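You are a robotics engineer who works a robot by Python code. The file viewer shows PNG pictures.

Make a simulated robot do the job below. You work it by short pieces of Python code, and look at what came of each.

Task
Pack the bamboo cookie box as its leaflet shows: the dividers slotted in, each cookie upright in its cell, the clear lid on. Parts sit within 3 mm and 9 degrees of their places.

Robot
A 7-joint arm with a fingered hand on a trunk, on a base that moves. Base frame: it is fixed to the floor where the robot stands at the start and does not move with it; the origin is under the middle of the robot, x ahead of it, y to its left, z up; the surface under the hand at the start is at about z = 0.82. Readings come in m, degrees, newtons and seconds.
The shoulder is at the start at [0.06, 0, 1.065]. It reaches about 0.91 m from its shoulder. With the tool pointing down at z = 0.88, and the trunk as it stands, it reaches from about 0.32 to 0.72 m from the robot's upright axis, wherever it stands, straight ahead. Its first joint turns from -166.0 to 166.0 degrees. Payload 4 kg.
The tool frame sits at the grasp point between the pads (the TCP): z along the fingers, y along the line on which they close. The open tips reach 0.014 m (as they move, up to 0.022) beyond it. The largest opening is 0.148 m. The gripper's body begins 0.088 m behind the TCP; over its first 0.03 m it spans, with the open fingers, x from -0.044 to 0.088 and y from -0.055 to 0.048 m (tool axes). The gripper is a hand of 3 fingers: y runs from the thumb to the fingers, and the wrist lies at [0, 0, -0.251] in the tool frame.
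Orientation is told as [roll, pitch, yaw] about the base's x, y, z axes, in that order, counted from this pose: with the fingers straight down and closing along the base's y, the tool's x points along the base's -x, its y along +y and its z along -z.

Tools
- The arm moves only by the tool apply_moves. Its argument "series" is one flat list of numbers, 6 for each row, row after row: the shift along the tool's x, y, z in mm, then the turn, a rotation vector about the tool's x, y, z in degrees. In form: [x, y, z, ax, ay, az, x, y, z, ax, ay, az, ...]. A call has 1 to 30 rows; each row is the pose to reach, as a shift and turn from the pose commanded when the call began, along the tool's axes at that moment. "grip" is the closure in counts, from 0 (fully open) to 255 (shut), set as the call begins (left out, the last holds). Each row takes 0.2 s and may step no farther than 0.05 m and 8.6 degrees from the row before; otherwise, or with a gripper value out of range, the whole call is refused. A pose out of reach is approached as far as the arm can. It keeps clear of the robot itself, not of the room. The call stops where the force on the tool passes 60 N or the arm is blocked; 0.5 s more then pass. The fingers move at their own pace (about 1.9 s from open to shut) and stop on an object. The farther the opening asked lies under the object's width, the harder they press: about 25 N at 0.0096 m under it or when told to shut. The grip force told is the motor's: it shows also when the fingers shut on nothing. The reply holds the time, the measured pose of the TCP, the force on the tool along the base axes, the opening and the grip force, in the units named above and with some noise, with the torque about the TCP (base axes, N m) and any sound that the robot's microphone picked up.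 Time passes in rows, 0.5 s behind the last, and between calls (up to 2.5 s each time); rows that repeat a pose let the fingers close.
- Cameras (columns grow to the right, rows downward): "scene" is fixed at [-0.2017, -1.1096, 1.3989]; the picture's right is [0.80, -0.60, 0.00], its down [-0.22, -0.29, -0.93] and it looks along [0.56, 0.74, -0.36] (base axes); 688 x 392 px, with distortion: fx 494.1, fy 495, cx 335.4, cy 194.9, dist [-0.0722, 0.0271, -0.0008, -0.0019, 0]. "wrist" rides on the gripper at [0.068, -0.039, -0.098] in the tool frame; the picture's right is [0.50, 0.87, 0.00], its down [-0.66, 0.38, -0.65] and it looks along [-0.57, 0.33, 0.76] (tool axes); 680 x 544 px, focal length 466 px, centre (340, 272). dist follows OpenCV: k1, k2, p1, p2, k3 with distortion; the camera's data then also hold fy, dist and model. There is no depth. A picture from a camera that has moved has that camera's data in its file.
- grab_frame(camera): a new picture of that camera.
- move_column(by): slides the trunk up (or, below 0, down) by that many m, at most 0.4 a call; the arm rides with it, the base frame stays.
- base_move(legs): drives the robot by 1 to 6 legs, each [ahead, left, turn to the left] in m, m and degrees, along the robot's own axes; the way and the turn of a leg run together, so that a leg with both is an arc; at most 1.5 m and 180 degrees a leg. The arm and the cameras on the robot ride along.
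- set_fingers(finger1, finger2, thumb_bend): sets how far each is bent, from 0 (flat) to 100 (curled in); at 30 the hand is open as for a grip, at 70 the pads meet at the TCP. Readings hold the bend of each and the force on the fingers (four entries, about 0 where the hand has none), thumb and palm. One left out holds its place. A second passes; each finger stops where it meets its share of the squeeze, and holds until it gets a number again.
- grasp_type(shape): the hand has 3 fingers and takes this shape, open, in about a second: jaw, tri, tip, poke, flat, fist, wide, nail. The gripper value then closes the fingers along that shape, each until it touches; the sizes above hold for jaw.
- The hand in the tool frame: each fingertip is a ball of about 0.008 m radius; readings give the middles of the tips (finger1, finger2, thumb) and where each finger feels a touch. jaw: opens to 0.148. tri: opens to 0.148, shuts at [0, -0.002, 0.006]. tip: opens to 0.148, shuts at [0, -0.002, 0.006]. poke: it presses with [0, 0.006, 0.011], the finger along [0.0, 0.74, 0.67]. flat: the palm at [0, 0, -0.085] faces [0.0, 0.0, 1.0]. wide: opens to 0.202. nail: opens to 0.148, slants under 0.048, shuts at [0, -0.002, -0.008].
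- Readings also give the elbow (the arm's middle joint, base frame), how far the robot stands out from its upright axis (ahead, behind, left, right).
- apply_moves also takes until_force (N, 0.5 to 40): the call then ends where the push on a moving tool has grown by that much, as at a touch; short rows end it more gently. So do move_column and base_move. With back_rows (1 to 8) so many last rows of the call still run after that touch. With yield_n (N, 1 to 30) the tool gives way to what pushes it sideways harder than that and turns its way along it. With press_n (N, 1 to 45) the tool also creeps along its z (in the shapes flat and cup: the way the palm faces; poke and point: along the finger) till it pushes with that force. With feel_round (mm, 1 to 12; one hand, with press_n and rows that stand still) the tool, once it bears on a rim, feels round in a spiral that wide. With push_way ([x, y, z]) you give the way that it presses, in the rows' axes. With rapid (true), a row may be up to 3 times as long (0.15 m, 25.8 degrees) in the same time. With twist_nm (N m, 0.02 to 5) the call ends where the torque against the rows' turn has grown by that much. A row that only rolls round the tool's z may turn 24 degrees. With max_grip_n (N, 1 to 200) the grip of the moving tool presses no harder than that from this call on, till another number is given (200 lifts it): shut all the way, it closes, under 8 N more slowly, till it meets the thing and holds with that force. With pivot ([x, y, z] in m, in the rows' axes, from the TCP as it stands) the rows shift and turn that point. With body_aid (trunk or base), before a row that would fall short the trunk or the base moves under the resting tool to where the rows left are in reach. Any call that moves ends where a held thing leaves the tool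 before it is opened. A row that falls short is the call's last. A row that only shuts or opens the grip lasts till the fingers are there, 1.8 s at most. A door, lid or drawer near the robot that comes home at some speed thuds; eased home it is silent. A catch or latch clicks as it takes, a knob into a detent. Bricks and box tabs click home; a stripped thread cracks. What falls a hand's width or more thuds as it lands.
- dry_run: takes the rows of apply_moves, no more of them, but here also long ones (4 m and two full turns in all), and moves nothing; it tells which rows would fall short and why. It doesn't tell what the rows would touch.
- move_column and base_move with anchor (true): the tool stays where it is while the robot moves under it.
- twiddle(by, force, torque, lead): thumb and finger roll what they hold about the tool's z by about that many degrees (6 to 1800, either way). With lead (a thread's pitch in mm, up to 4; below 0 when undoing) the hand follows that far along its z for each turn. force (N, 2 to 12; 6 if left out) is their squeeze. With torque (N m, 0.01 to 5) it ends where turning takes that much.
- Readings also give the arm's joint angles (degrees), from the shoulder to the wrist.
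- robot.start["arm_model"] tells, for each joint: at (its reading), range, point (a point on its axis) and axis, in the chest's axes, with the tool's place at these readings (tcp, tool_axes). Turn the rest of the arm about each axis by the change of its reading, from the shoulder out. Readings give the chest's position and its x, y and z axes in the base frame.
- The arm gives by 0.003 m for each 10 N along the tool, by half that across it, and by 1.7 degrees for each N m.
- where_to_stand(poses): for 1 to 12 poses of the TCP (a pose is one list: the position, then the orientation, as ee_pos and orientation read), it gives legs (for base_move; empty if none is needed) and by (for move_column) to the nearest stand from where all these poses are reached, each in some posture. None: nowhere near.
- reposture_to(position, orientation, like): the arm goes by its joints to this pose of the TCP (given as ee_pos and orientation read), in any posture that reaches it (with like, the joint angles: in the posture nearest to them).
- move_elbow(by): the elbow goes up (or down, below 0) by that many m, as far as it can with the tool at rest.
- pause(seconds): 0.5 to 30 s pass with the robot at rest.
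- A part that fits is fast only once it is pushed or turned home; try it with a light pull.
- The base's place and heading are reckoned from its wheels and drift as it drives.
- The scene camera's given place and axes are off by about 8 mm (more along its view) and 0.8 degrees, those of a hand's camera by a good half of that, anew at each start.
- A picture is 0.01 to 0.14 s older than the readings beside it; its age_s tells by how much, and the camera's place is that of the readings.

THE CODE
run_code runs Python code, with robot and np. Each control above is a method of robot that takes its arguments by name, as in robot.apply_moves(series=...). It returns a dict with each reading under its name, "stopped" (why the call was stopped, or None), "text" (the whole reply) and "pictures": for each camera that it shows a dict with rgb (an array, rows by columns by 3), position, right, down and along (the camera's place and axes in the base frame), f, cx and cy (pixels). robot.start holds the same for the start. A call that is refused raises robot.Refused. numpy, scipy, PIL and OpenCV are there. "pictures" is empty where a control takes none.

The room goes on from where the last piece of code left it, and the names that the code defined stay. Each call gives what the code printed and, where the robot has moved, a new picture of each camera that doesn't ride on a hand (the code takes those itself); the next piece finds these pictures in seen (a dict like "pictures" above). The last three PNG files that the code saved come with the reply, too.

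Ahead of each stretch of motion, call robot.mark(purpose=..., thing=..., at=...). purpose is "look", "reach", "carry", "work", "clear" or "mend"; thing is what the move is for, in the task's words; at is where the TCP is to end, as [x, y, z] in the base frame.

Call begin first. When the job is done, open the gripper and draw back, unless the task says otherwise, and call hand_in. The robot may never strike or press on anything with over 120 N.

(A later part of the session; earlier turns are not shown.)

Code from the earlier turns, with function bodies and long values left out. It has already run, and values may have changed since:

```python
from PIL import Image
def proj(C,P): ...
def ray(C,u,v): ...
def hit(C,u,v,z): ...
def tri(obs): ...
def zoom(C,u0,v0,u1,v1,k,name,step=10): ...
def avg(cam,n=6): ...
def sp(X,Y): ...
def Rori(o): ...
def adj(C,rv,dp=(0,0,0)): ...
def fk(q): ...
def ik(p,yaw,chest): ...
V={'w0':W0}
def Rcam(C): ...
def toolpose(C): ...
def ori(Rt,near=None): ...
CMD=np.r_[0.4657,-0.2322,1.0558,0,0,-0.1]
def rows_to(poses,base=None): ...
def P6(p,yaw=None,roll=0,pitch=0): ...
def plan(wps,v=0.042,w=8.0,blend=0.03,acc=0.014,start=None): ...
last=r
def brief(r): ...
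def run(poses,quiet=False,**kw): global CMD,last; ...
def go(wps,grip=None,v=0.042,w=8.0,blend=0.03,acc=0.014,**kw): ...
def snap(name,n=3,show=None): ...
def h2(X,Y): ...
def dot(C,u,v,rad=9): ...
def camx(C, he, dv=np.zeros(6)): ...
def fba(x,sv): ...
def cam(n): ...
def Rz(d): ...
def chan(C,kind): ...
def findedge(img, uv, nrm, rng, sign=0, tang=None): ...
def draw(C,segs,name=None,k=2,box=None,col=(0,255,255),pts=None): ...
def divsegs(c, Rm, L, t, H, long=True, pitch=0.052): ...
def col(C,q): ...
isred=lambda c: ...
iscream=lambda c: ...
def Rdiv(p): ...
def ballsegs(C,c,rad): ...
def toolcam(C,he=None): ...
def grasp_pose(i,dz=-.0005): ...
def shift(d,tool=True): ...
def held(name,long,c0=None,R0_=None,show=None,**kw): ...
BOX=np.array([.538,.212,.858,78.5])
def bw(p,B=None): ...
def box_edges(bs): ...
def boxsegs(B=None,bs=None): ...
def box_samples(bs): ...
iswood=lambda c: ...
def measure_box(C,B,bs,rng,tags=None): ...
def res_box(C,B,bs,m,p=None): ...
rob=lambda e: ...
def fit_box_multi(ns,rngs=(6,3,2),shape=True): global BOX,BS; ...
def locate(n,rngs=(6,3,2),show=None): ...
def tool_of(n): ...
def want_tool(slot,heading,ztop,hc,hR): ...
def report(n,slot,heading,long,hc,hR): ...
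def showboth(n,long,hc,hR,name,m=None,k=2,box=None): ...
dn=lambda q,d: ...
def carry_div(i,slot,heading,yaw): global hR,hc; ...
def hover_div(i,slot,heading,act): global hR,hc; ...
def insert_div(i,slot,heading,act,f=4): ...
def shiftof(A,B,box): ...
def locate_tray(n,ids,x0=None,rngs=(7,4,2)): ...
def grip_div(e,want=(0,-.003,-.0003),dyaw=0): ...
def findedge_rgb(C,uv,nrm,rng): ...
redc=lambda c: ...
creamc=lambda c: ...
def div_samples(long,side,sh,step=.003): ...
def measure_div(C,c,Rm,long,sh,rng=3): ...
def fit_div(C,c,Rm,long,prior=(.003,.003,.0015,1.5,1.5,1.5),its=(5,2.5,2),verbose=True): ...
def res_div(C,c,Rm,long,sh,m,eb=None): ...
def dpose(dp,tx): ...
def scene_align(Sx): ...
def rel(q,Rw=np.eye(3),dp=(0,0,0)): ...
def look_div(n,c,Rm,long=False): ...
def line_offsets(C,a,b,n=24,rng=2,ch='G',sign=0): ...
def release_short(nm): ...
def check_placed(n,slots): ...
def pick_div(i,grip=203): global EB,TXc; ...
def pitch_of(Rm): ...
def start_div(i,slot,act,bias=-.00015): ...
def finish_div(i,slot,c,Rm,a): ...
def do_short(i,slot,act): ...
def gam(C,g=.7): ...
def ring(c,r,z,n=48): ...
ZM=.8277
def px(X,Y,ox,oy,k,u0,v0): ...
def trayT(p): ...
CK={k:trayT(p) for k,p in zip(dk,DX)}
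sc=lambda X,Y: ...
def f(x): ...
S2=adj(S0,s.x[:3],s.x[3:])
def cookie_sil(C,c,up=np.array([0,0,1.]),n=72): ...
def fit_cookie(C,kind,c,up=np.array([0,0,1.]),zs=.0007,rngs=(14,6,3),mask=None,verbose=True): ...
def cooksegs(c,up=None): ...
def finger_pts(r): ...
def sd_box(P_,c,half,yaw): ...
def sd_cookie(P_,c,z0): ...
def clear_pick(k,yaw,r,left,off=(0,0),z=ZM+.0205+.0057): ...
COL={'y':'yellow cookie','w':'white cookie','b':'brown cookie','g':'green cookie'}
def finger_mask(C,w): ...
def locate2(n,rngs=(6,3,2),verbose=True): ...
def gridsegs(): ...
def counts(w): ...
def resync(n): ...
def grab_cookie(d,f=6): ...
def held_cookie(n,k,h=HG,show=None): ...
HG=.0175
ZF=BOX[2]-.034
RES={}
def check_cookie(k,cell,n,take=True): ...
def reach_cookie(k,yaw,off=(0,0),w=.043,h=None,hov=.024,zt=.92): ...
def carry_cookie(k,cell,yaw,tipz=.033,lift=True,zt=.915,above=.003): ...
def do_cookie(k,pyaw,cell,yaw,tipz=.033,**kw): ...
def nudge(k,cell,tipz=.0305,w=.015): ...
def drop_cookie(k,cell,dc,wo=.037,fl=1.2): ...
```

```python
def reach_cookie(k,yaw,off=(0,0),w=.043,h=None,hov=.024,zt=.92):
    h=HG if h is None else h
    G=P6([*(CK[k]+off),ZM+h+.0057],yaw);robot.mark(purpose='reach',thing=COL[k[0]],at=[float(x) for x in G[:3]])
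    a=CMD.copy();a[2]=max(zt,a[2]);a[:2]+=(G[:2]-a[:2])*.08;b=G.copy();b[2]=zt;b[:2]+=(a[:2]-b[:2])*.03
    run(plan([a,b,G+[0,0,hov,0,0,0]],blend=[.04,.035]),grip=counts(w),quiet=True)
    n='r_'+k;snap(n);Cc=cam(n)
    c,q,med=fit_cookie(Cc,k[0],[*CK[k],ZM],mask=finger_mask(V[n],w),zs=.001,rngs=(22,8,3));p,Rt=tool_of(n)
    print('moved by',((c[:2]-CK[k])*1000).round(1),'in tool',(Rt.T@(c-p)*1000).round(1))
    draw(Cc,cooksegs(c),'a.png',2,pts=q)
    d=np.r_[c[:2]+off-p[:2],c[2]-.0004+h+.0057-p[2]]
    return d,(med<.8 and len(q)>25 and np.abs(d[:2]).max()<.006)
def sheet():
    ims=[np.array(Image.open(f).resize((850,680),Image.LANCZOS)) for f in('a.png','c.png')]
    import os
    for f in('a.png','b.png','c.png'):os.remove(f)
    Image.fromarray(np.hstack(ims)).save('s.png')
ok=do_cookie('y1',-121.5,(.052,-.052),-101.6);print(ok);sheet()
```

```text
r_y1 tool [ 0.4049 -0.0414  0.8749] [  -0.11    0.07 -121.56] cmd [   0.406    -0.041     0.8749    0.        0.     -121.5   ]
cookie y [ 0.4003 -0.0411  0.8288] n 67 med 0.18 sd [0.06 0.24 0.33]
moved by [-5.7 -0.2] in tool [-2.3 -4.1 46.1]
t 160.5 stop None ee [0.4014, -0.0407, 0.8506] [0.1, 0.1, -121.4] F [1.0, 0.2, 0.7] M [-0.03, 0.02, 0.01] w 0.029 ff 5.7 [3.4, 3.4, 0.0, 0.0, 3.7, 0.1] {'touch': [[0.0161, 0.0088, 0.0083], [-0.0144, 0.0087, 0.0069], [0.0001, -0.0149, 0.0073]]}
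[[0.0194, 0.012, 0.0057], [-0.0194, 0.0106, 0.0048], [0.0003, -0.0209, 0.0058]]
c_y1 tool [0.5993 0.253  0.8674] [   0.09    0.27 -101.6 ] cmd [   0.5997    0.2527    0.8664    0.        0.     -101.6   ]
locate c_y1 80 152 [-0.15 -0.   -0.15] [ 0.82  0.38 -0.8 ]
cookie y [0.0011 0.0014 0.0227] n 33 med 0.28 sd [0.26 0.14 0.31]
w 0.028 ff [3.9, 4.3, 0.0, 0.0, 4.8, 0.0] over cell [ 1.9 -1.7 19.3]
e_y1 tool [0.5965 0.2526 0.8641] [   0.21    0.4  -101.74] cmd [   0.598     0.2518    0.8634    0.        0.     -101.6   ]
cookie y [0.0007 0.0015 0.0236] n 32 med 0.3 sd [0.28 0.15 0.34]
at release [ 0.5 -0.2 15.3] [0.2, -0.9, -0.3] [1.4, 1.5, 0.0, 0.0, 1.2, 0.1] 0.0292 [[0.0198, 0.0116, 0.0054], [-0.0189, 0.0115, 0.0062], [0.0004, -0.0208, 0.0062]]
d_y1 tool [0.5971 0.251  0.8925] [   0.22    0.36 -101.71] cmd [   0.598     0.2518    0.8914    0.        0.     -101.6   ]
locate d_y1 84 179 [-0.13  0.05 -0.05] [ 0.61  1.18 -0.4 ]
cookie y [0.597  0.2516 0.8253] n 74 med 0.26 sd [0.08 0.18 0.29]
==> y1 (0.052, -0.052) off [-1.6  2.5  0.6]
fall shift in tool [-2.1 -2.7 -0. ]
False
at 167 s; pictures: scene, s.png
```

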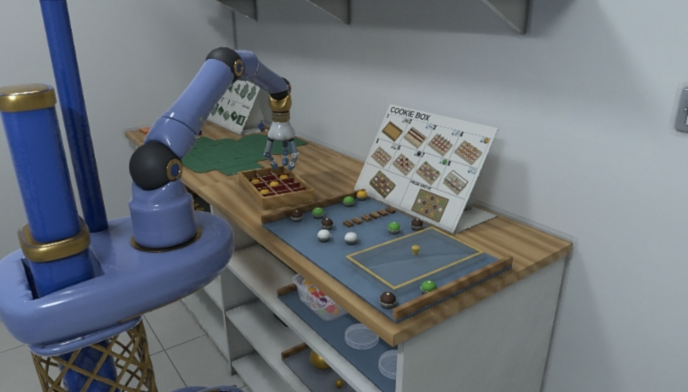

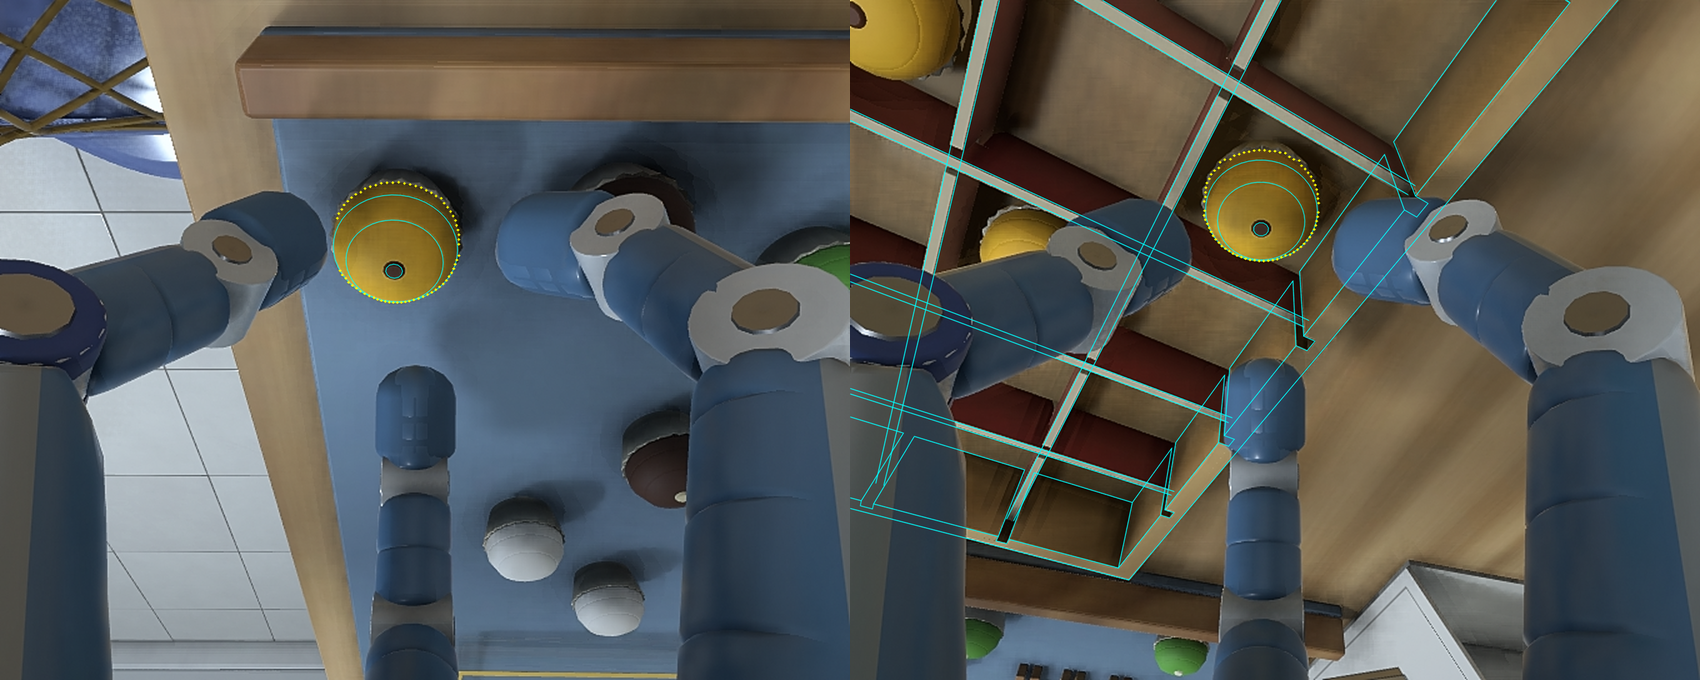

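```python
def nudge(k,cell,tipz=.0303,w=.015):
    e=RES[k]/1000;c=bw([cell[0]+e[0],cell[1]+e[1],0]);t=bw([cell[0],cell[1],0]);u=(t-c)/np.linalg.norm(t-c)
    G=P6([c[0],c[1],ZF+tipz+.0058]);robot.mark(purpose='mend',thing=COL[k[0]],at=[float(t[0]),float(t[1]),float(G[2])])
    z0=CMD[2]-G[2]
    run([G+[0,0,z,0,0,0] for z in (z0-.004,z0*.55,.009,.004)],grip=counts(w),quiet=True)
    n='n_'+k;snap(n,2);locate2(n,verbose=False);resync(n)
    r=run([G+[0,0,z,0,0,0] for z in (.0025,.0012,0)],until_force=1.5)
    n='n2_'+k;snap(n,2);locate2(n,verbose=False);p,Rt=tool_of(n);print('tool in cell',(Rz(BOX[3]).T@(p-bw([cell[0],cell[1],-.034]))*1000).round(1))
    d=np.r_[t[:2]+u[:2]*.0008-p[:2],0];q=CMD.copy()
    run([q+np.r_[d*f,0,0,0] for f in (.3,.7,1)])
    go([shift([0,0,.026],False)],v=.02,acc=.008,quiet=True)
    return check_cookie(k,cell,'d2_'+k)
print(nudge('y1',(.052,-.052)))
```

```text
n_y1 tool [0.5986 0.2527 0.8655] [   0.15    0.36 -101.72] cmd [   0.597     0.2516    0.8647    0.        0.     -101.6   ]
t 168.9 stop None ee [0.5968, 0.2512, 0.8629] [0.4, 0.2, -101.6] F [0.0, 0.1, 1.9] M [0.01, 0.0, 0.0] w 0.0153 ff 0.1 [1.6, 0.0, 0.1, 0.0, 0.0, 0.0] {'touch': [[0.0098, 0.0058, 0.0133], None, None]}
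n2_y1 tool [0.5958 0.2511 0.8608] [   0.17    0.32 -101.84] cmd [   0.597     0.2516    0.8607    0.        0.     -101.6   ]
tool in cell [-1.9  2.6 36.8]
t 169.7 stop None ee [0.5989, 0.2521, 0.8617] [0.3, 0.2, -101.6] F [-1.0, 0.2, 1.5] M [-0.01, 0.03, -0.02] w 0.0158 ff 0.1 [0.3, 0.6, 0.0, 0.0, 2.1, 0.0] {'touch': [[0.0092, 0.0052, 0.012], [-0.0104, 0.0061, 0.0131], [-0.0009, -0.0131, 0.0109]]}
d2_y1 tool [0.5993 0.2514 0.8849] [   0.13    0.34 -101.75] cmd [   0.6006    0.2533    0.8867    0.        0.     -101.6   ]
locate d2_y1 68 151 [-0.18  0.02 -0.04] [1.05 0.28 0.52]
cookie y [0.5996 0.2519 0.8249] n 43 med 0.23 sd [0.1  0.19 0.33]
==> y1 (0.052, -0.052) off [-0.8 -0.   0.3]
True
at 171 s; pictures: scene, c.png
```

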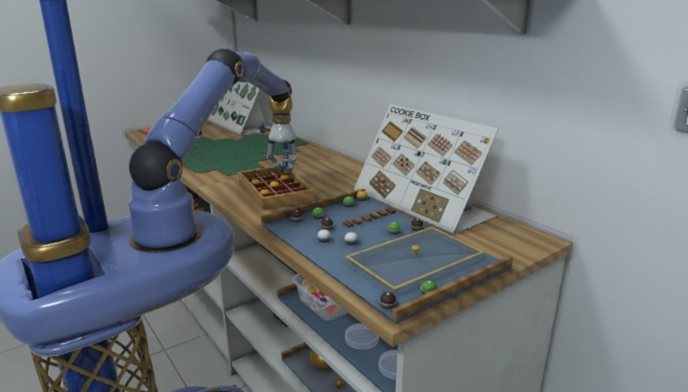

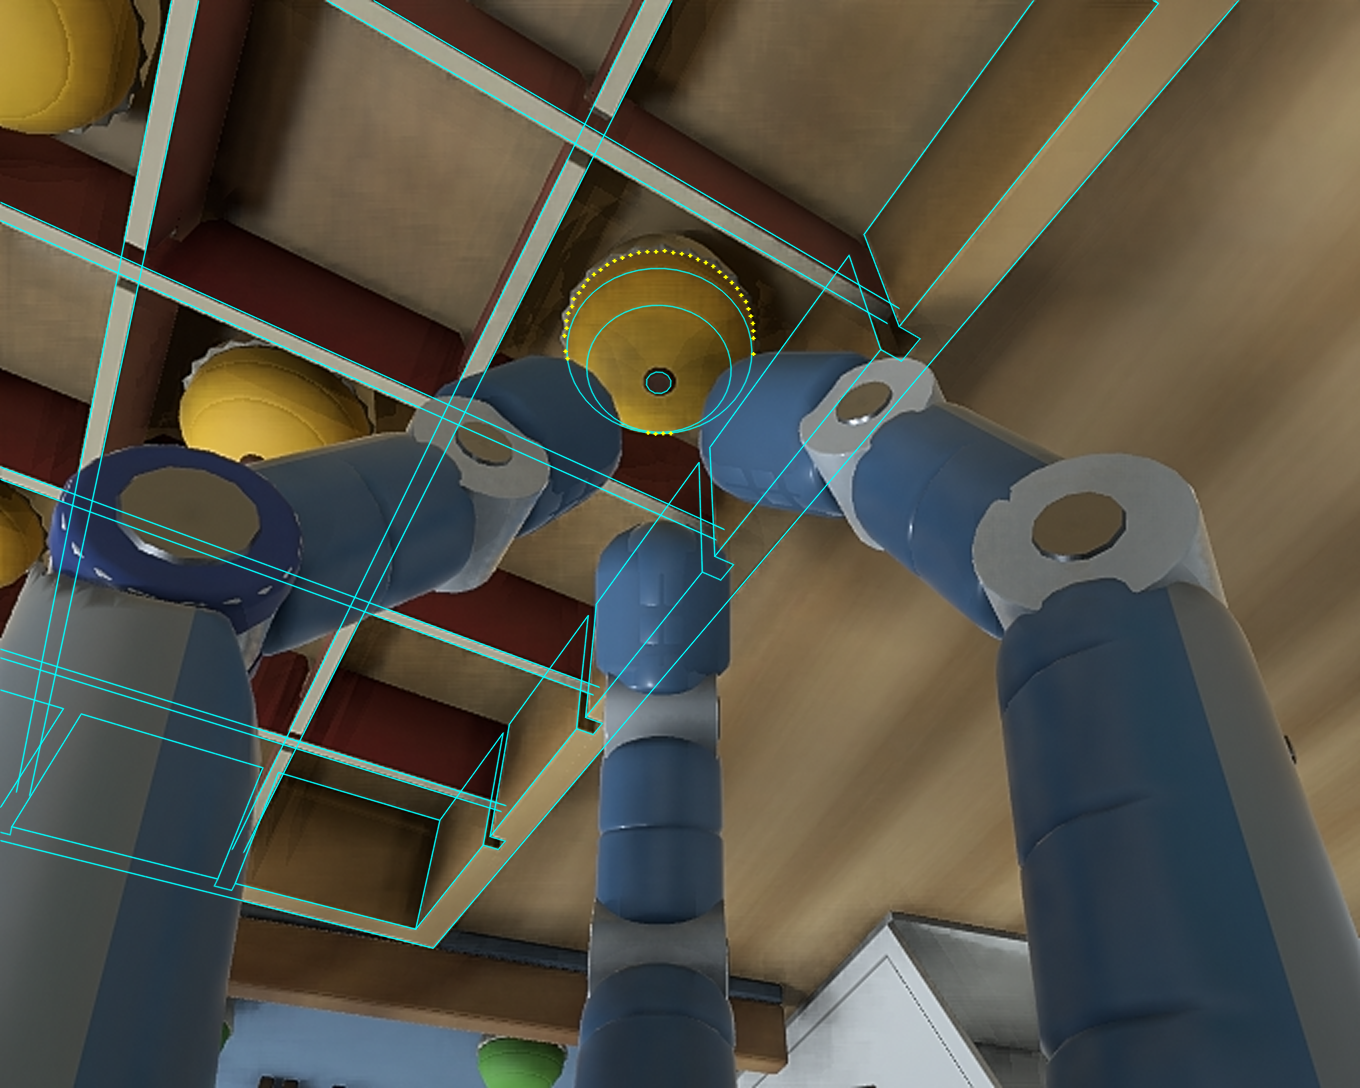

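```python
d=ray(S2,497.5,128);top=S2['position']+d*(-.362-S2['position'][1])/d[1];print('leaflet top',top.round(3),np.degrees(np.arctan2(top[0]-.7416,top[2]-.8254)).round(1))
print(tri([(cam('p3'),*h2(984,724)),(cam('p4'),*h2(869,684)),(cam('p5'),*h2(754,625))]),tri([(cam('p4'),*h2(539,956)),(cam('p5'),*h2(456,928)),(cam('w3'),*h2(835,901))]),tri([(cam('w1'),*h2(400,776)),(cam('p5'),*h2(956,964)),(cam('w2'),*h2(832,865))]))
d,ok=reach_cookie('y3',-121.5,w=.015,h=.0303,hov=.012);print(d,ok)
```

```text
leaflet top [ 0.893 -0.362  1.083] 30.5
(array([ 0.7478459 , -0.20111779,  0.83408576]), [array([-0.9,  0.5]), array([0.9, 0.8]), array([ 0. , -1.4])]) (array([ 0.74110392, -0.36054919,  0.82640414]), [array([ 1.1, -0.3]), array([-0.9, -1.6]), array([-0. ,  1.4])]) (array([ 0.78019519, -0.20012344,  0.89440583]), [array([-0.3,  0.6]), array([-1.1, -1.5]), array([ 0.1, -0.1])])
r_y3 tool [ 0.7044 -0.0365  0.8757] [   0.18    0.06 -121.76] cmd [   0.7047   -0.0372    0.8757    0.        0.     -121.5   ]
cookie y [ 0.7022 -0.0339  0.8275] n 23 med 0.25 sd [0.17 0.4  0.58]
moved by [-2.5  3.3] in tool [ 1.  -3.4 48.1]
[-0.00223934  0.00260282 -0.01253263] False
at 173 s; pictures: scene, a.png
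```

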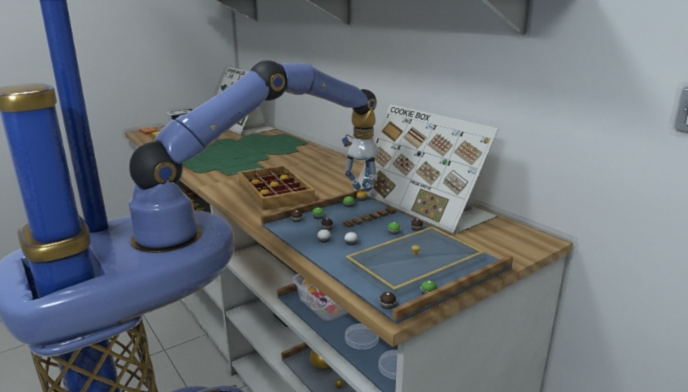

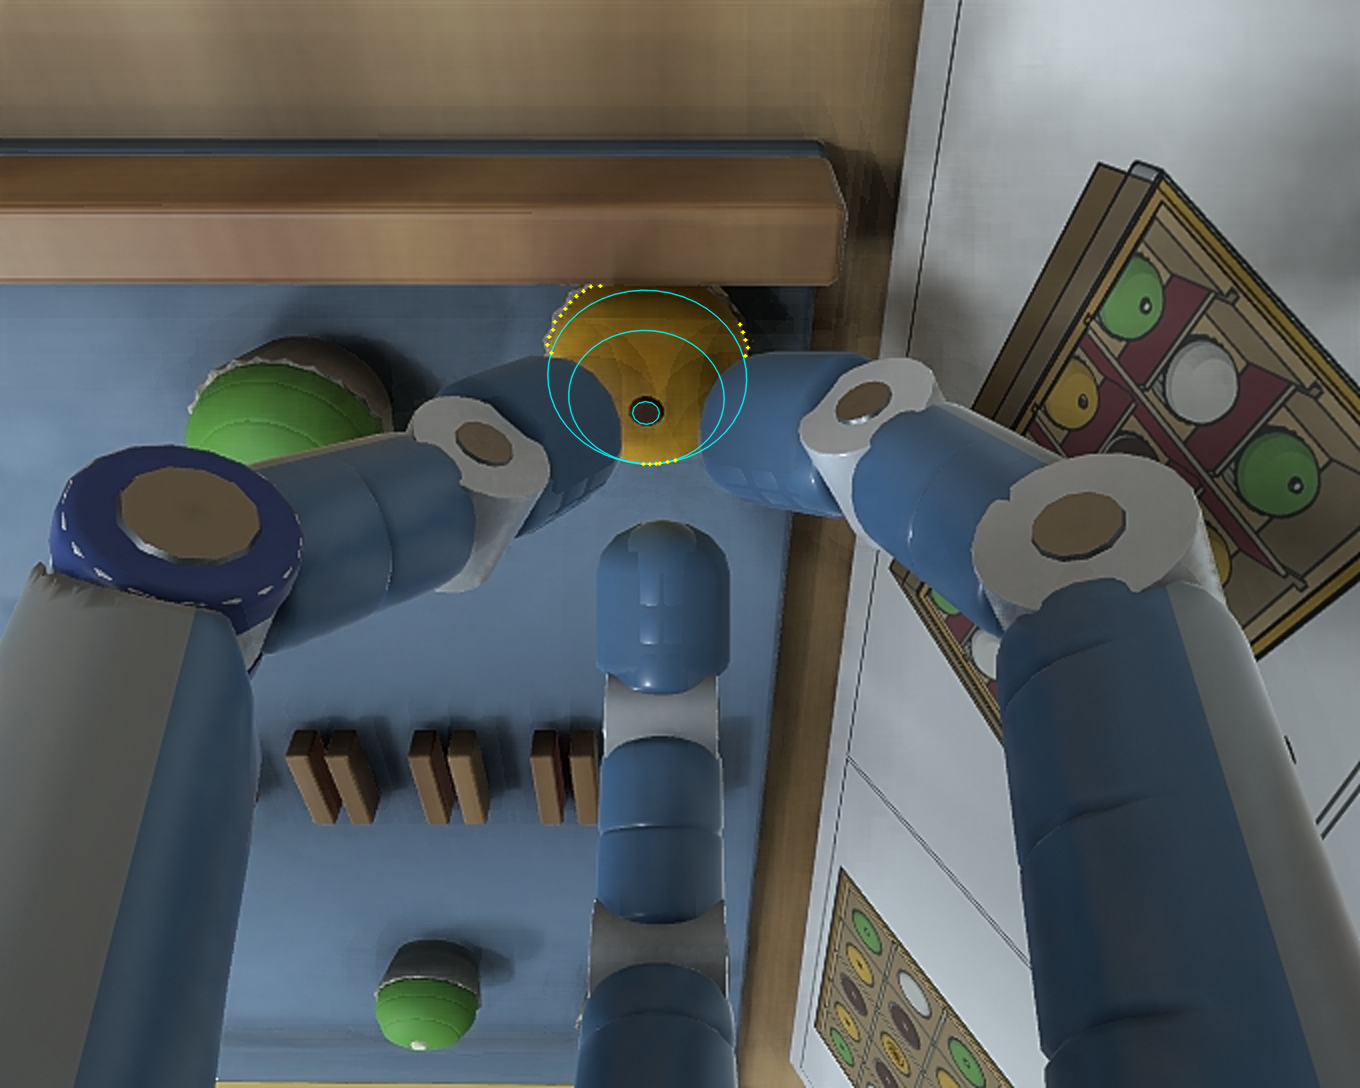

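```python
print('rail',hit(cam('r_y3'),*h2(640,283),.8485).round(4))
def slide_cookie(k,d,vec):
    q=shift(d,False);q1=CMD.copy();q1[:2]=q[:2];q1[2]-=.004
    run([q1,q+[0,0,.003,0,0,0]],quiet=True)
    run([q+[0,0,z,0,0,0] for z in(.0015,0)],until_force=1.5)
    robot.mark(purpose='work',thing=COL[k[0]],at=[float(CMD[0]+vec[0]),float(CMD[1]+vec[1]),float(CMD[2])])
    q=CMD.copy();n=max(3,int(np.linalg.norm(vec)/.005)+1)
    run([q+np.r_[np.array(vec)*f,0,0,0,0] for f in (1-np.cos(np.linspace(0,np.pi,n+1)[1:]))/2])
def settle_and_close(k,f=6):
    n='g_'+k;snap(n,2);c,med=held_cookie(n,k,h=HG);d=np.r_[c[:2],0]
    if med>.8 or np.abs(d).max()>.004:print('off');return False
    q=shift(d) if np.linalg.norm(d)>.0005 else CMD.copy()
    run([q]*(5 if np.linalg.norm(d)>.0005 else 1),grip=255,max_grip_n=f);print(last['fingertips'])
    if last['finger_force']<2: run([CMD.copy()])
    return not(min(np.array(last['finger forces'])[[0,1,4]])<2 or last['gripper_width']<.026 or np.hypot(*last['fingertips'][2][:2])<.0198)
slide_cookie('y3',d,(-.002,-.011))
q=CMD.copy();robot.mark(purpose='reach',thing='yellow cookie',at=[float(q[0]),float(q[1]),ZM+HG+.0057])
run([q+[0,0,.002,0,0,0],q+[0,0,.002,0,0,0]],grip=counts(.043),quiet=True)
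snap('s_y3');c,med=held_cookie('s_y3','y',h=.032,show='a.png');p,Rt=tool_of('s_y3');print((p+Rt@c).round(4))
```

```text
rail [ 0.7021 -0.0166  0.8485]
t 174.8 stop None ee [0.7014, -0.0324, 0.8651] [0.3, 0.0, -121.7] F [0.4, 0.0, 1.4] M [-0.03, -0.02, -0.01] w 0.0135 ff 0.1 [0.4, 0.6, 0.0, 0.1, 0.2, 0.0] {'touch': [None, [-0.0115, 0.0056, 0.0133], None]}
t 175.8 stop None ee [0.6991, -0.0439, 0.8652] [0.3, 0.0, -121.7] F [-0.2, 0.2, 0.7] M [-0.02, -0.03, -0.03] w 0.0166 ff 0.1 [0.1, 0.1, 0.1, 0.0, 0.4, 0.0] {'touch': [None, None, [0.0013, -0.0115, 0.012]]}
s_y3 tool [ 0.6991 -0.0443  0.8643] [   0.2    -0.02 -121.82] cmd [   0.7004   -0.0456    0.8652    0.        0.     -121.5   ]
cookie y [ 0.001  -0.0003  0.037 ] n 68 med 0.25 sd [0.21 0.12 0.3 ]
[ 0.6994 -0.0433  0.8273]
at 176 s; pictures: scene, a.png
```

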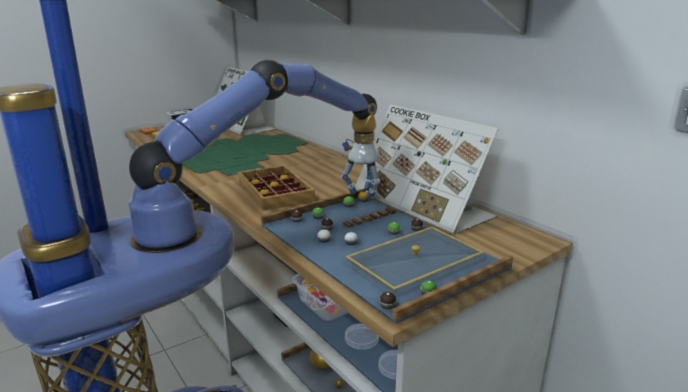

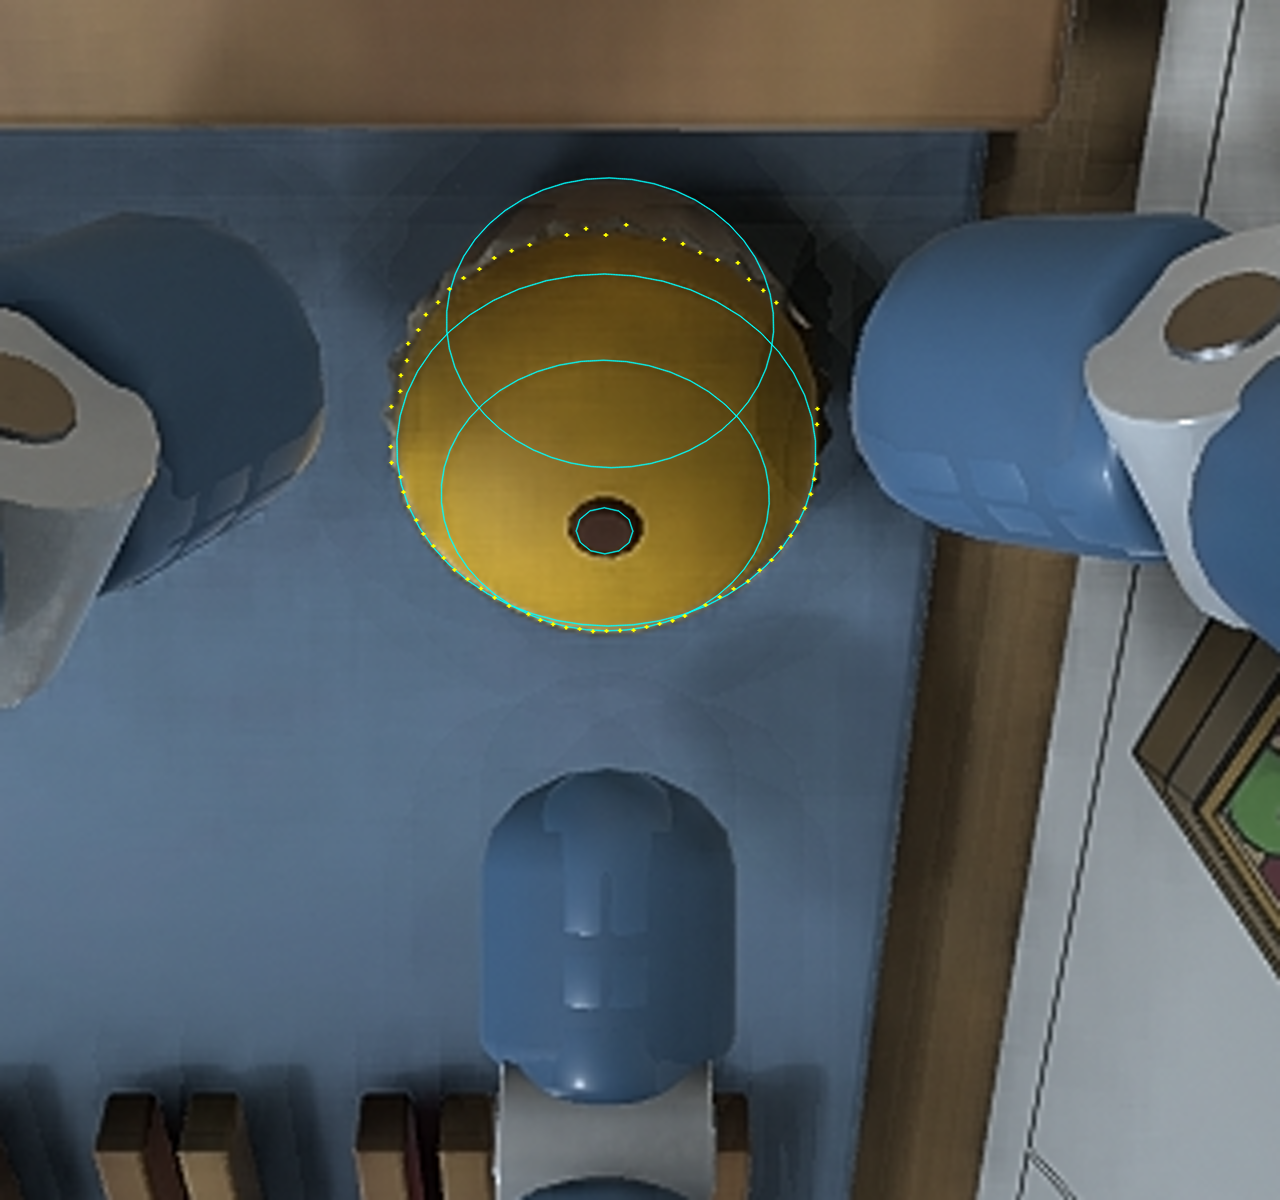

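```python
KICK=1.5
def finish_cookie(k,cell,yaw,tipz=.033):
    dc=carry_cookie(k,cell,yaw,tipz)
    if dc is None:return False
    d,cH=dc;comp=np.r_[cH[:2]*KICK,0];nn=np.linalg.norm(comp);comp*=min(1,.002/max(nn,1e-9));d=d+Rori(CMD[3:])@comp
    return drop_cookie(k,cell,(d,cH))
def do_cookie(k,pyaw,cell,yaw,tipz=.033,**kw):
    d,ok=reach_cookie(k,pyaw,**kw)
    if not ok:print('look',d);return False
    q=shift(d,False);q1=CMD.copy();q1[:2]=q[:2];q1[2]-=.003
    run([q1,q+[0,0,.011,0,0,0],q+[0,0,.004,0,0,0],q],quiet=True)
    if not settle_and_close(k):print('grip?');return False
    return finish_cookie(k,cell,yaw,tipz)
dz=c[2]-HG-.0057+.0003;q=shift([0,0,-dz],False)
run([q+[0,0,z,0,0,0] for z in(.010,.004,0)])
if settle_and_close('y3'): print(finish_cookie('y3',(-.052,-.052),-101.6))
sheet()
```

```text
t 177.3 stop None ee [0.698, -0.0452, 0.8518] [0.2, 0.0, -121.7] F [-0.8, 0.3, -0.4] M [0.0, 0.0, 0.02] w 0.0438 ff 0.2 [0.0, 0.1, 0.0, 0.0, 0.0, 0.1] {}
g_y3 tool [ 0.6995 -0.0446  0.8515] [   0.17   -0.02 -121.74] cmd [   0.7004   -0.0456    0.8511    0.        0.     -121.5   ]
cookie y [ 0.0017 -0.0004  0.0224] n 59 med 0.22 sd [0.19 0.1  0.23]
t 178.4 stop None ee [0.6996, -0.0437, 0.8513] [0.3, 0.0, -121.7] F [-0.1, 0.7, 0.4] M [-0.03, 0.02, 0.03] w 0.0295 ff 6.1 [3.8, 3.4, 0.1, 0.0, 3.4, 0.0] {'touch': [[0.0142, 0.0079, 0.0068], [-0.0148, 0.008, 0.0068], [-0.0003, -0.0153, 0.0072]]}
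[[0.0192, 0.0109, 0.0056], [-0.0201, 0.0106, 0.0048], [0.0003, -0.0211, 0.0054]]
c_y3 tool [0.5783 0.152  0.8665] [  -0.02    0.23 -101.93] cmd [   0.5788    0.1508    0.8664    0.        0.     -101.6   ]
locate c_y3 60 83 [-0.07  0.05 -0.07] [0.68 0.07 0.03]
cookie y [-0.0002  0.0006  0.0225] n 35 med 0.27 sd [0.23 0.13 0.28]
w 0.0288 ff [4.5, 4.4, 0.0, 0.1, 4.1, 0.0] over cell [ 1.1 -0.5 19.4]
e_y3 tool [0.5783 0.1503 0.8634] [   0.03    0.27 -101.9 ] cmd [   0.5791    0.1506    0.8634    0.        0.     -101.6   ]
cookie y [-0.0005  0.0006  0.0235] n 34 med 0.29 sd [0.24 0.14 0.29]
at release [-0.7 -0.9 15.6] [0.0, 0.1, -0.7] [1.8, 1.4, 0.0, 0.0, 1.4, 0.0] 0.0296 [[0.0192, 0.0109, 0.0056], [-0.0201, 0.0117, 0.0057], [-0.0004, -0.0216, 0.0064]]
d_y3 tool [0.5771 0.1508 0.8916] [  -0.07    0.28 -101.98] cmd [   0.5791    0.1506    0.8914    0.        0.     -101.6   ]
locate d_y3 58 97 [-0.06  0.01 -0.01] [ 0.85 -0.22  0.13]
cookie y [0.5812 0.148  0.825 ] n 66 med 0.28 sd [0.08 0.2  0.31]
==> y3 (-0.052, -0.052) off [-2.2 -2.9  0.4]
fall shift in tool [-1.5  2.  -0. ]
False
at 184 s; pictures: scene, s.png
```

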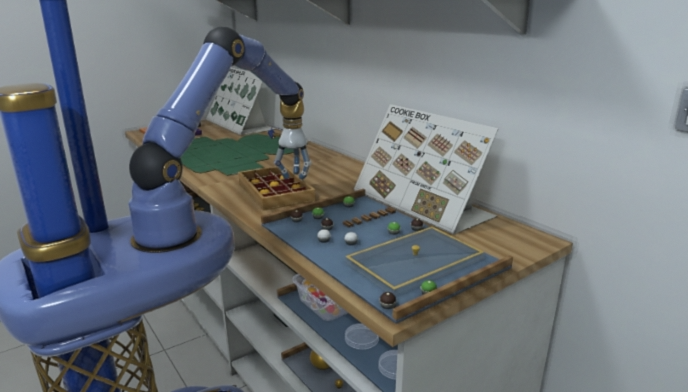

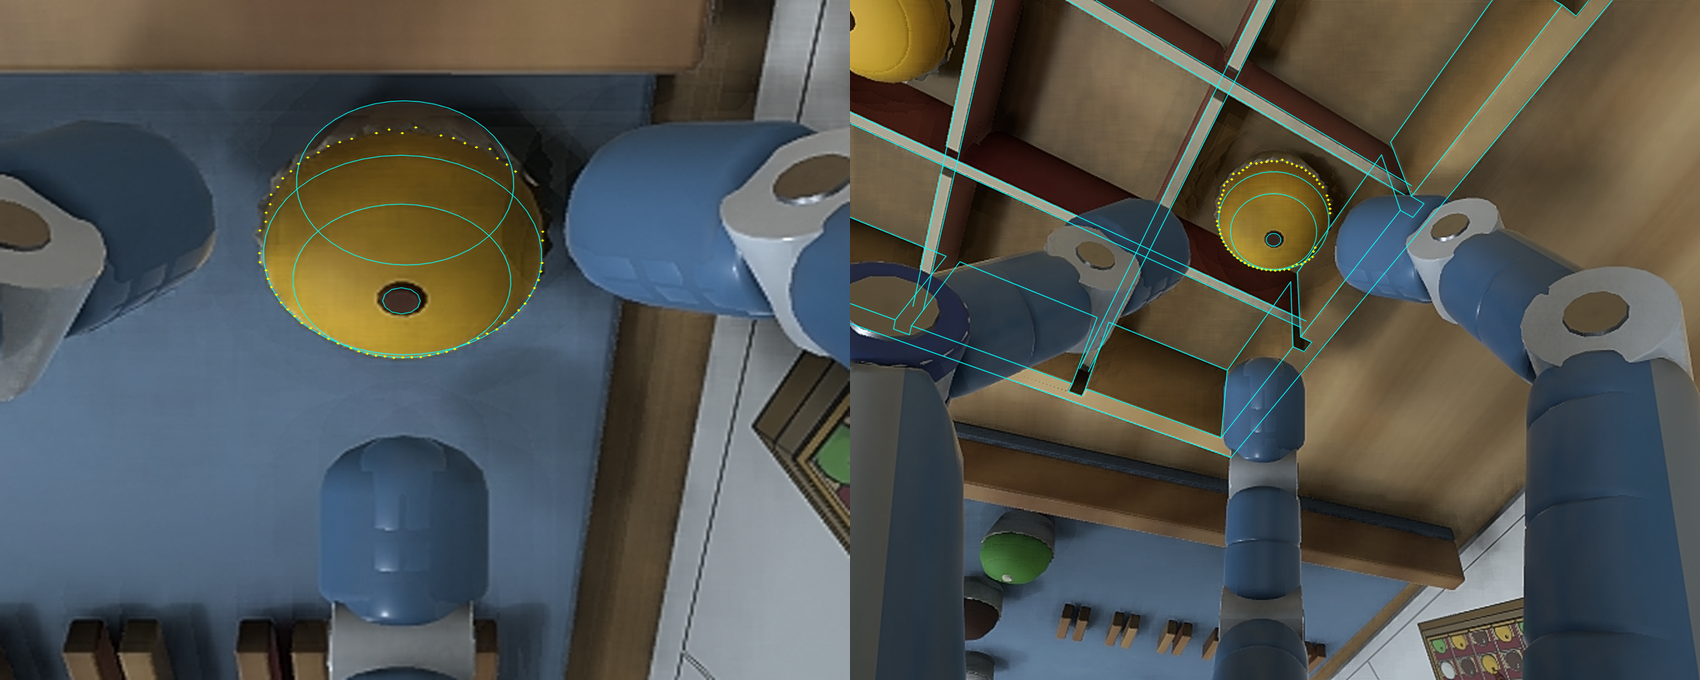

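```python
print(nudge('y3',(-.052,-.052)))
for n in ['g3y2','c_y2','c_y4','e_y4','c_y5','e_y5','c_y1','e_y1','g_y3','c_y3','e_y3']:
    Ct=toolcam(V[n]);c,q,med=fit_cookie(Ct,'y',[0,0,.023],up=np.array([0,0,-1.]),mask=finger_mask(V[n],V[n]['r']['gripper_width']),zs=.002,verbose=False)
    u=proj(Ct,c-[0,0,.0279])[0];dd=dot(Ct,*u,rad=16);pt=hit(Ct,*dd,c[2]-.0279);print(n,(c*1000).round(1),'dot offset mm',((pt-c)[:2]*1000).round(2),V[n]['r']['finger forces'])
```

```text
n_y3 tool [0.5813 0.1476 0.8648] [  -0.01    0.29 -101.96] cmd [   0.5812    0.148     0.8647    0.        0.     -101.6   ]
t 186.7 stop stopped in row 3: the force on the tool changed by as much as was asked; the commanded pose now lies on the row's line, as far along as the tool got ee [0.5801, 0.1478, 0.8626] [0.0, 0.4, -101.9] F [0.4, -0.1, 1.5] M [-0.02, -0.01, -0.02] w 0.0146 ff 0.1 [0.0, 0.4, 0.0, 0.0, 0.4, 0.1] {'touch': [None, [-0.0111, 0.0058, 0.0131], [0.0001, -0.0111, 0.0133]]}
n2_y3 tool [0.5811 0.1479 0.8608] [  -0.07    0.29 -101.97] cmd [   0.5801    0.1478    0.8626    0.        0.     -101.6   ]
tool in cell [-1.9 -2.9 36.8]
t 187.5 stop None ee [0.5786, 0.1503, 0.8619] [0.1, 0.4, -101.9] F [0.1, 0.3, 0.2] M [-0.02, 0.02, 0.01] w 0.0149 ff 0.0 [0.0, 0.4, 0.1, 0.1, 0.1, 0.0] {'touch': [None, [-0.0116, 0.0057, 0.0133], None]}
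d2_y3 tool [0.5763 0.1498 0.8868] [  -0.04    0.28 -101.94] cmd [   0.5771    0.1508    0.8886    0.        0.     -101.6   ]
locate d2_y3 52 89 [-0.06 -0.02 -0.01] [1.95 0.76 0.63]
cookie y [0.5788 0.15   0.8249] n 43 med 0.25 sd [0.12 0.19 0.33]
==> y3 (-0.052, -0.052) off [-0.8 -0.1  0.3]
True
g3y2 [-0.7 -0.  22.2] dot offset mm [ 0.3  -0.38] [5.1, 5.1, 0.0, 0.0, 5.3, 0.1]
c_y2 [-1.   0.  22.2] dot offset mm [ 0.45 -0.36] [4.9, 5.1, 0.1, 0.0, 4.9, 0.0]
c_y4 [-1.1 -0.4 24.6] dot offset mm [-0.2  -0.52] [4.1, 4.0, 0.0, 0.0, 4.3, 0.0]
e_y4 [-1.1 -0.4 24.6] dot offset mm [-0.21 -0.53] [4.1, 3.9, 0.1, 0.0, 4.3, 0.0]
c_y5 [ 0.7  0.7 21.7] dot offset mm [0.79 0.04] [4.0, 4.9, 0.0, 0.0, 4.6, 0.0]
e_y5 [ 1.   0.2 21.3] dot offset mm [ 0.86 -0.07] [1.0, 1.2, 0.1, 0.1, 1.7, 0.1]
c_y1 [ 1.2  1.4 22.7] dot offset mm [0.89 0.08] [3.9, 4.3, 0.0, 0.0, 4.8, 0.0]
e_y1 [ 0.8  1.5 23.6] dot offset mm [0.88 0.41] [1.4, 1.5, 0.0, 0.0, 1.2, 0.1]
g_y3 [ 1.7 -0.4 22.4] dot offset mm [ 0.38 -0.13] [0.0, 0.1, 0.0, 0.0, 0.0, 0.1]
c_y3 [-0.2  0.6 22.5] dot offset mm [ 0.51 -0.88] [4.5, 4.4, 0.0, 0.1, 4.1, 0.0]
e_y3 [-0.4  0.6 23.3] dot offset mm [ 0.37 -0.96] [1.8, 1.4, 0.0, 0.0, 1.4, 0.0]
at 189 s; pictures: scene, c.png
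```

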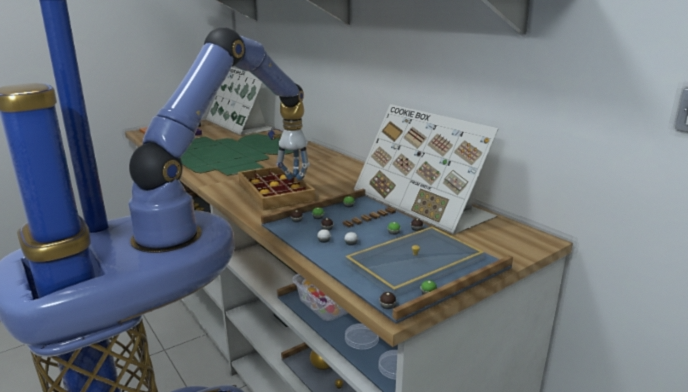

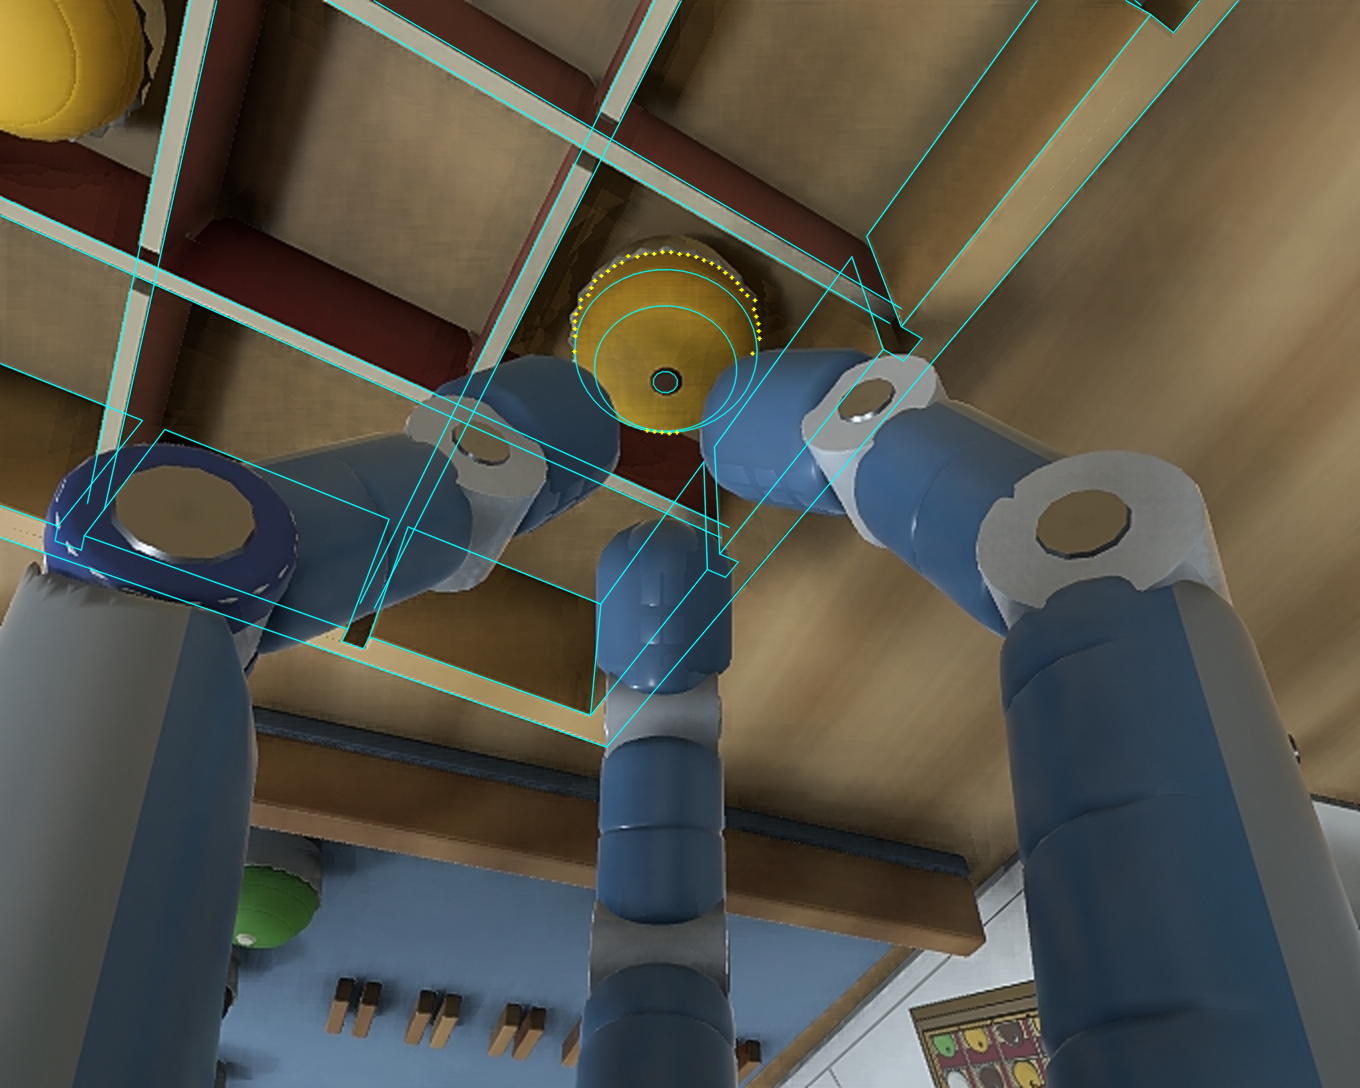

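```python
def box_clear(q,r):
    P_,R_=finger_pts(r);R_=R_-.0005;P_=(q[:3]+P_@Rori(q[3:]).T-BOX[:3])@Rz(BOX[3]);d=[]
    for s_ in(-1,1):
        d+=[sd_box(P_,np.array([0,s_*.0805,-.02]),np.array([.1365,.004,.02]),0),sd_box(P_,np.array([s_*.1325,0,-.02]),np.array([.004,.0845,.02]),0),sd_box(P_,np.array([0,s_*.026,-.022]),np.array([.13,.0015,.012]),0)]
    for x in(-.078,-.026,.026,.078):d.append(sd_box(P_,np.array([x,0,-.022]),np.array([.0015,.08,.012]),0))
    return (np.array(d)-R_).min()
def lowest(xy,yaw,rs=(.0228,.0255),m=.0004):
    for tz in np.arange(.030,.046,.0002):
        if all(box_clear(P6([*xy,ZF+tz+.0057],yaw),r)>m for r in rs):return tz
for cell,yaw in(((.104,0),-11.6),((0,.052),-41.6),((.104,.052),-26.6),((0,0),-56.6)):
    print(cell,lowest(bw([*cell,0])[:2],yaw),lowest(bw([cell[0]*1.02,cell[1]*1.04,0])[:2],yaw),'cage',lowest(bw([*cell,0])[:2],yaw,(.0155,)),lowest(bw([cell[0]*1.03,cell[1]*1.06,0])[:2],yaw,(.0155,)))
def cup_tilt(n,k,c,show=None):
    # tilt of the held cookie: from its dot, or (white) from the cup's foot
    Ct=toolcam(V[n])
    if k[0]!='w':
        u=proj(Ct,c-[0,0,.0279])[0];dd=dot(Ct,*u,rad=16);return (hit(Ct,*dd,c[2]-.0279)-c)[:2]-[.00038,-.00013]
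    return np.zeros(2)
def reach_cookie(k,yaw,off=(0,0),w=.043,h=None,hov=.024,zt=.92):
    h=HG if h is None else h
    G=P6([*(CK[k]+off),ZM+h+.0057],yaw)
    a=CMD.copy();a[2]=max(zt,a[2]);a[:2]+=(G[:2]-a[:2])*.08;b=G.copy();b[2]=zt;b[:2]+=(a[:2]-b[:2])*.03
    wp=[a,b,G+[0,0,hov,0,0,0]];bl=[.04,.035]
    if CMD[2]<.878:
        q=CMD.copy();q[2]=.884;run([CMD+(q-CMD)*f for f in(.15,.55,1)],quiet=True)
    robot.mark(purpose='reach',thing=COL[k[0]],at=[float(x) for x in G[:3]])
    run(plan(wp,blend=bl),grip=counts(w),quiet=True)
    n='r_'+k;snap(n);Cc=cam(n)
    c,q,med=fit_cookie(Cc,k[0],[*CK[k],ZM],mask=finger_mask(V[n],w),zs=.001,rngs=(22,8,3));p,Rt=tool_of(n)
    print('moved by',((c[:2]-CK[k])*1000).round(1),'in tool',(Rt.T@(c-p)*1000).round(1))
    draw(Cc,cooksegs(c),'a.png',2,pts=q)
    d=np.r_[c[:2]+off-p[:2],c[2]-.0004+h+.0057-p[2]]
    return d,(med<.8 and len(q)>20 and np.abs(d[:2]).max()<.007)
def finish_cookie(k,cell,yaw,wo=.035):
    t=bw([*cell,0])[:2];tz=lowest(t,yaw)
    dc=carry_cookie(k,cell,yaw,tz,above=.004)
    if dc is None:return False
    d,cH=dc;tl=cup_tilt('c_'+k,k,cH);comp=np.r_[3.6*tl+[.0004,.0002],0];comp*=min(1,.003/max(np.linalg.norm(comp),1e-9))
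    xy=(CMD[:3]+d+Rori(CMD[3:])@comp)[:2];tz=lowest(xy,yaw);q=P6([*xy,ZF+tz+.0057]);q1=q.copy();q1[2]=(q[2]+CMD[2])/2
    print('tilt',(tl*1000).round(2),'comp',(comp*1000).round(1),'tip z',round(tz,4))
    r=run([q1,q],quiet=True,max_grip_n=2.5)
    if r['stopped']:brief(r);return False
    n='e_'+k;snap(n,2);locate2(n,verbose=False);p,Rt=tool_of(n);c2,_=held_cookie(n,k);e=Rz(BOX[3]).T@(p+Rt@c2-bw([*cell,-.034]))*1000;print('at release',e.round(1),last['force'],last['finger forces'],(cup_tilt(n,k,c2)*1000).round(2))
    robot.mark(purpose='clear',thing=COL[k[0]],at=[float(CMD[0]),float(CMD[1]),.884])
    run([CMD.copy()],grip=counts(wo),max_grip_n=6)
    ok=check_cookie(k,cell,'d_'+k);dd=np.r_[(RES[k]-e)[:2],0];print('fall shift in tool',(Rt.T@Rz(BOX[3])@dd).round(1));return ok
def do_cookie(k,pyaw,cell,yaw,**kw):
    d,ok=reach_cookie(k,pyaw,**kw)
    if not ok:print('look',d);return False
    q=shift(d,False);q1=CMD.copy();q1[:2]=q[:2];q1[2]-=.003
    run([q1,q+[0,0,.011,0,0,0],q+[0,0,.004,0,0,0],q],quiet=True)
    if not settle_and_close(k):print('grip?');return False
    return finish_cookie(k,cell,yaw)
CK['w1']=np.array([.4467,-.1899]);CK['w2']=np.array([.4923,-.2446])
print(do_cookie('w1',-128,(.104,0),-131.6))
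```

```text
(0.104, 0) 0.03279999999999998 0.03519999999999997 cage 0.03 0.03
(0, 0.052) 0.03279999999999998 0.03519999999999997 cage 0.03 0.03
(0.104, 0.052) 0.03979999999999994 0.04139999999999993 cage 0.03199999999999999 0.035399999999999966
(0, 0) 0.03279999999999998 0.03279999999999998 cage 0.03 0.03
r_w1 tool [ 0.4458 -0.1896  0.8751] [  -0.25    0.21 -128.  ] cmd [   0.4467   -0.1899    0.8749    0.        0.     -128.    ]
cookie w [ 0.4467 -0.1898  0.8286] n 67 med 0.25 sd [0.06 0.25 0.34]
moved by [-0.   0.1] in tool [ 0.3  1.  46.5]
g_w1 tool [ 0.4462 -0.1895  0.8498] [  -0.11    0.1  -128.05] cmd [   0.4476   -0.19      0.8512    0.        0.     -128.    ]
cookie w [-0.0001 -0.0004  0.0227] n 41 med 0.26 sd [0.27 0.14 0.32]
t 193.9 stop None ee [0.4465, -0.1905, 0.852] [0.1, 0.0, -128.0] F [0.3, -0.2, -0.2] M [-0.04, -0.04, -0.01] w 0.0282 ff 5.8 [4.7, 4.2, 0.0, 0.1, 4.7, 0.0] {'touch': [[0.0128, 0.0074, 0.007], [-0.0164, 0.0088, 0.0086], [-0.0004, -0.0166, 0.0064]]}
[[0.0183, 0.0105, 0.0057], [-0.0198, 0.0103, 0.0053], [-0.0004, -0.0218, 0.0061]]
c_w1 tool [0.559  0.316  0.8681] [  -0.16    0.2  -131.43] cmd [   0.5593    0.3141    0.8672    0.        0.     -131.6   ]
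locate c_w1 151 256 [-0.06  0.04 -0.1 ] [ 1.42 -1.07 -0.68]
cookie w [-0.0019  0.0009  0.0233] n 25 med 0.4 sd [0.36 0.19 0.41]
w 0.0284 ff [5.1, 4.1, 0.1, 0.0, 4.5, 0.1] over cell [-0.9 -0.7 19.5]
tilt [0. 0.] comp [0.4 0.2 0. ] tip z 0.0354
e_w1 tool [0.5579 0.3167 0.8664] [  -0.07    0.13 -131.63] cmd [   0.5603    0.3161    0.8657    0.        0.     -131.6   ]
cookie w [-0.0011  0.0008  0.023 ] n 23 med 0.26 sd [0.44 0.22 0.48]
at release [ 0.6  0.2 18.3] [0.4, -0.1, 0.1] [2.3, 2.1, 0.1, 0.0, 2.3, 0.1] [0. 0.]
t 199.8 stop None ee [0.558, 0.3158, 0.8672] [0.0, 0.2, -131.4] F [0.5, 0.5, -0.4] M [0.01, 0.02, 0.01] w 0.0347 ff 0.1 [0.0, 0.0, 0.0, 0.1, 0.1, 0.0] {}
d_w1 tool [0.558  0.3166 0.8666] [  -0.07    0.13 -131.62] cmd [   0.5603    0.3161    0.8657    0.        0.     -131.6   ]
locate d_w1 136 271 [0.04 0.06 0.09] [ 1.56 -0.6  -0.57]
cookie w [0.5613 0.3184 0.8246] n 29 med 0.01 sd [0.1  0.3  0.38]
==> w1 (0.104, 0) off [ 4.6 -1.1 -0. ]
fall shift in tool [ 4.1 -0.8  0. ]
False
at 200 s; pictures: scene, a.png, b.png, c.png
```

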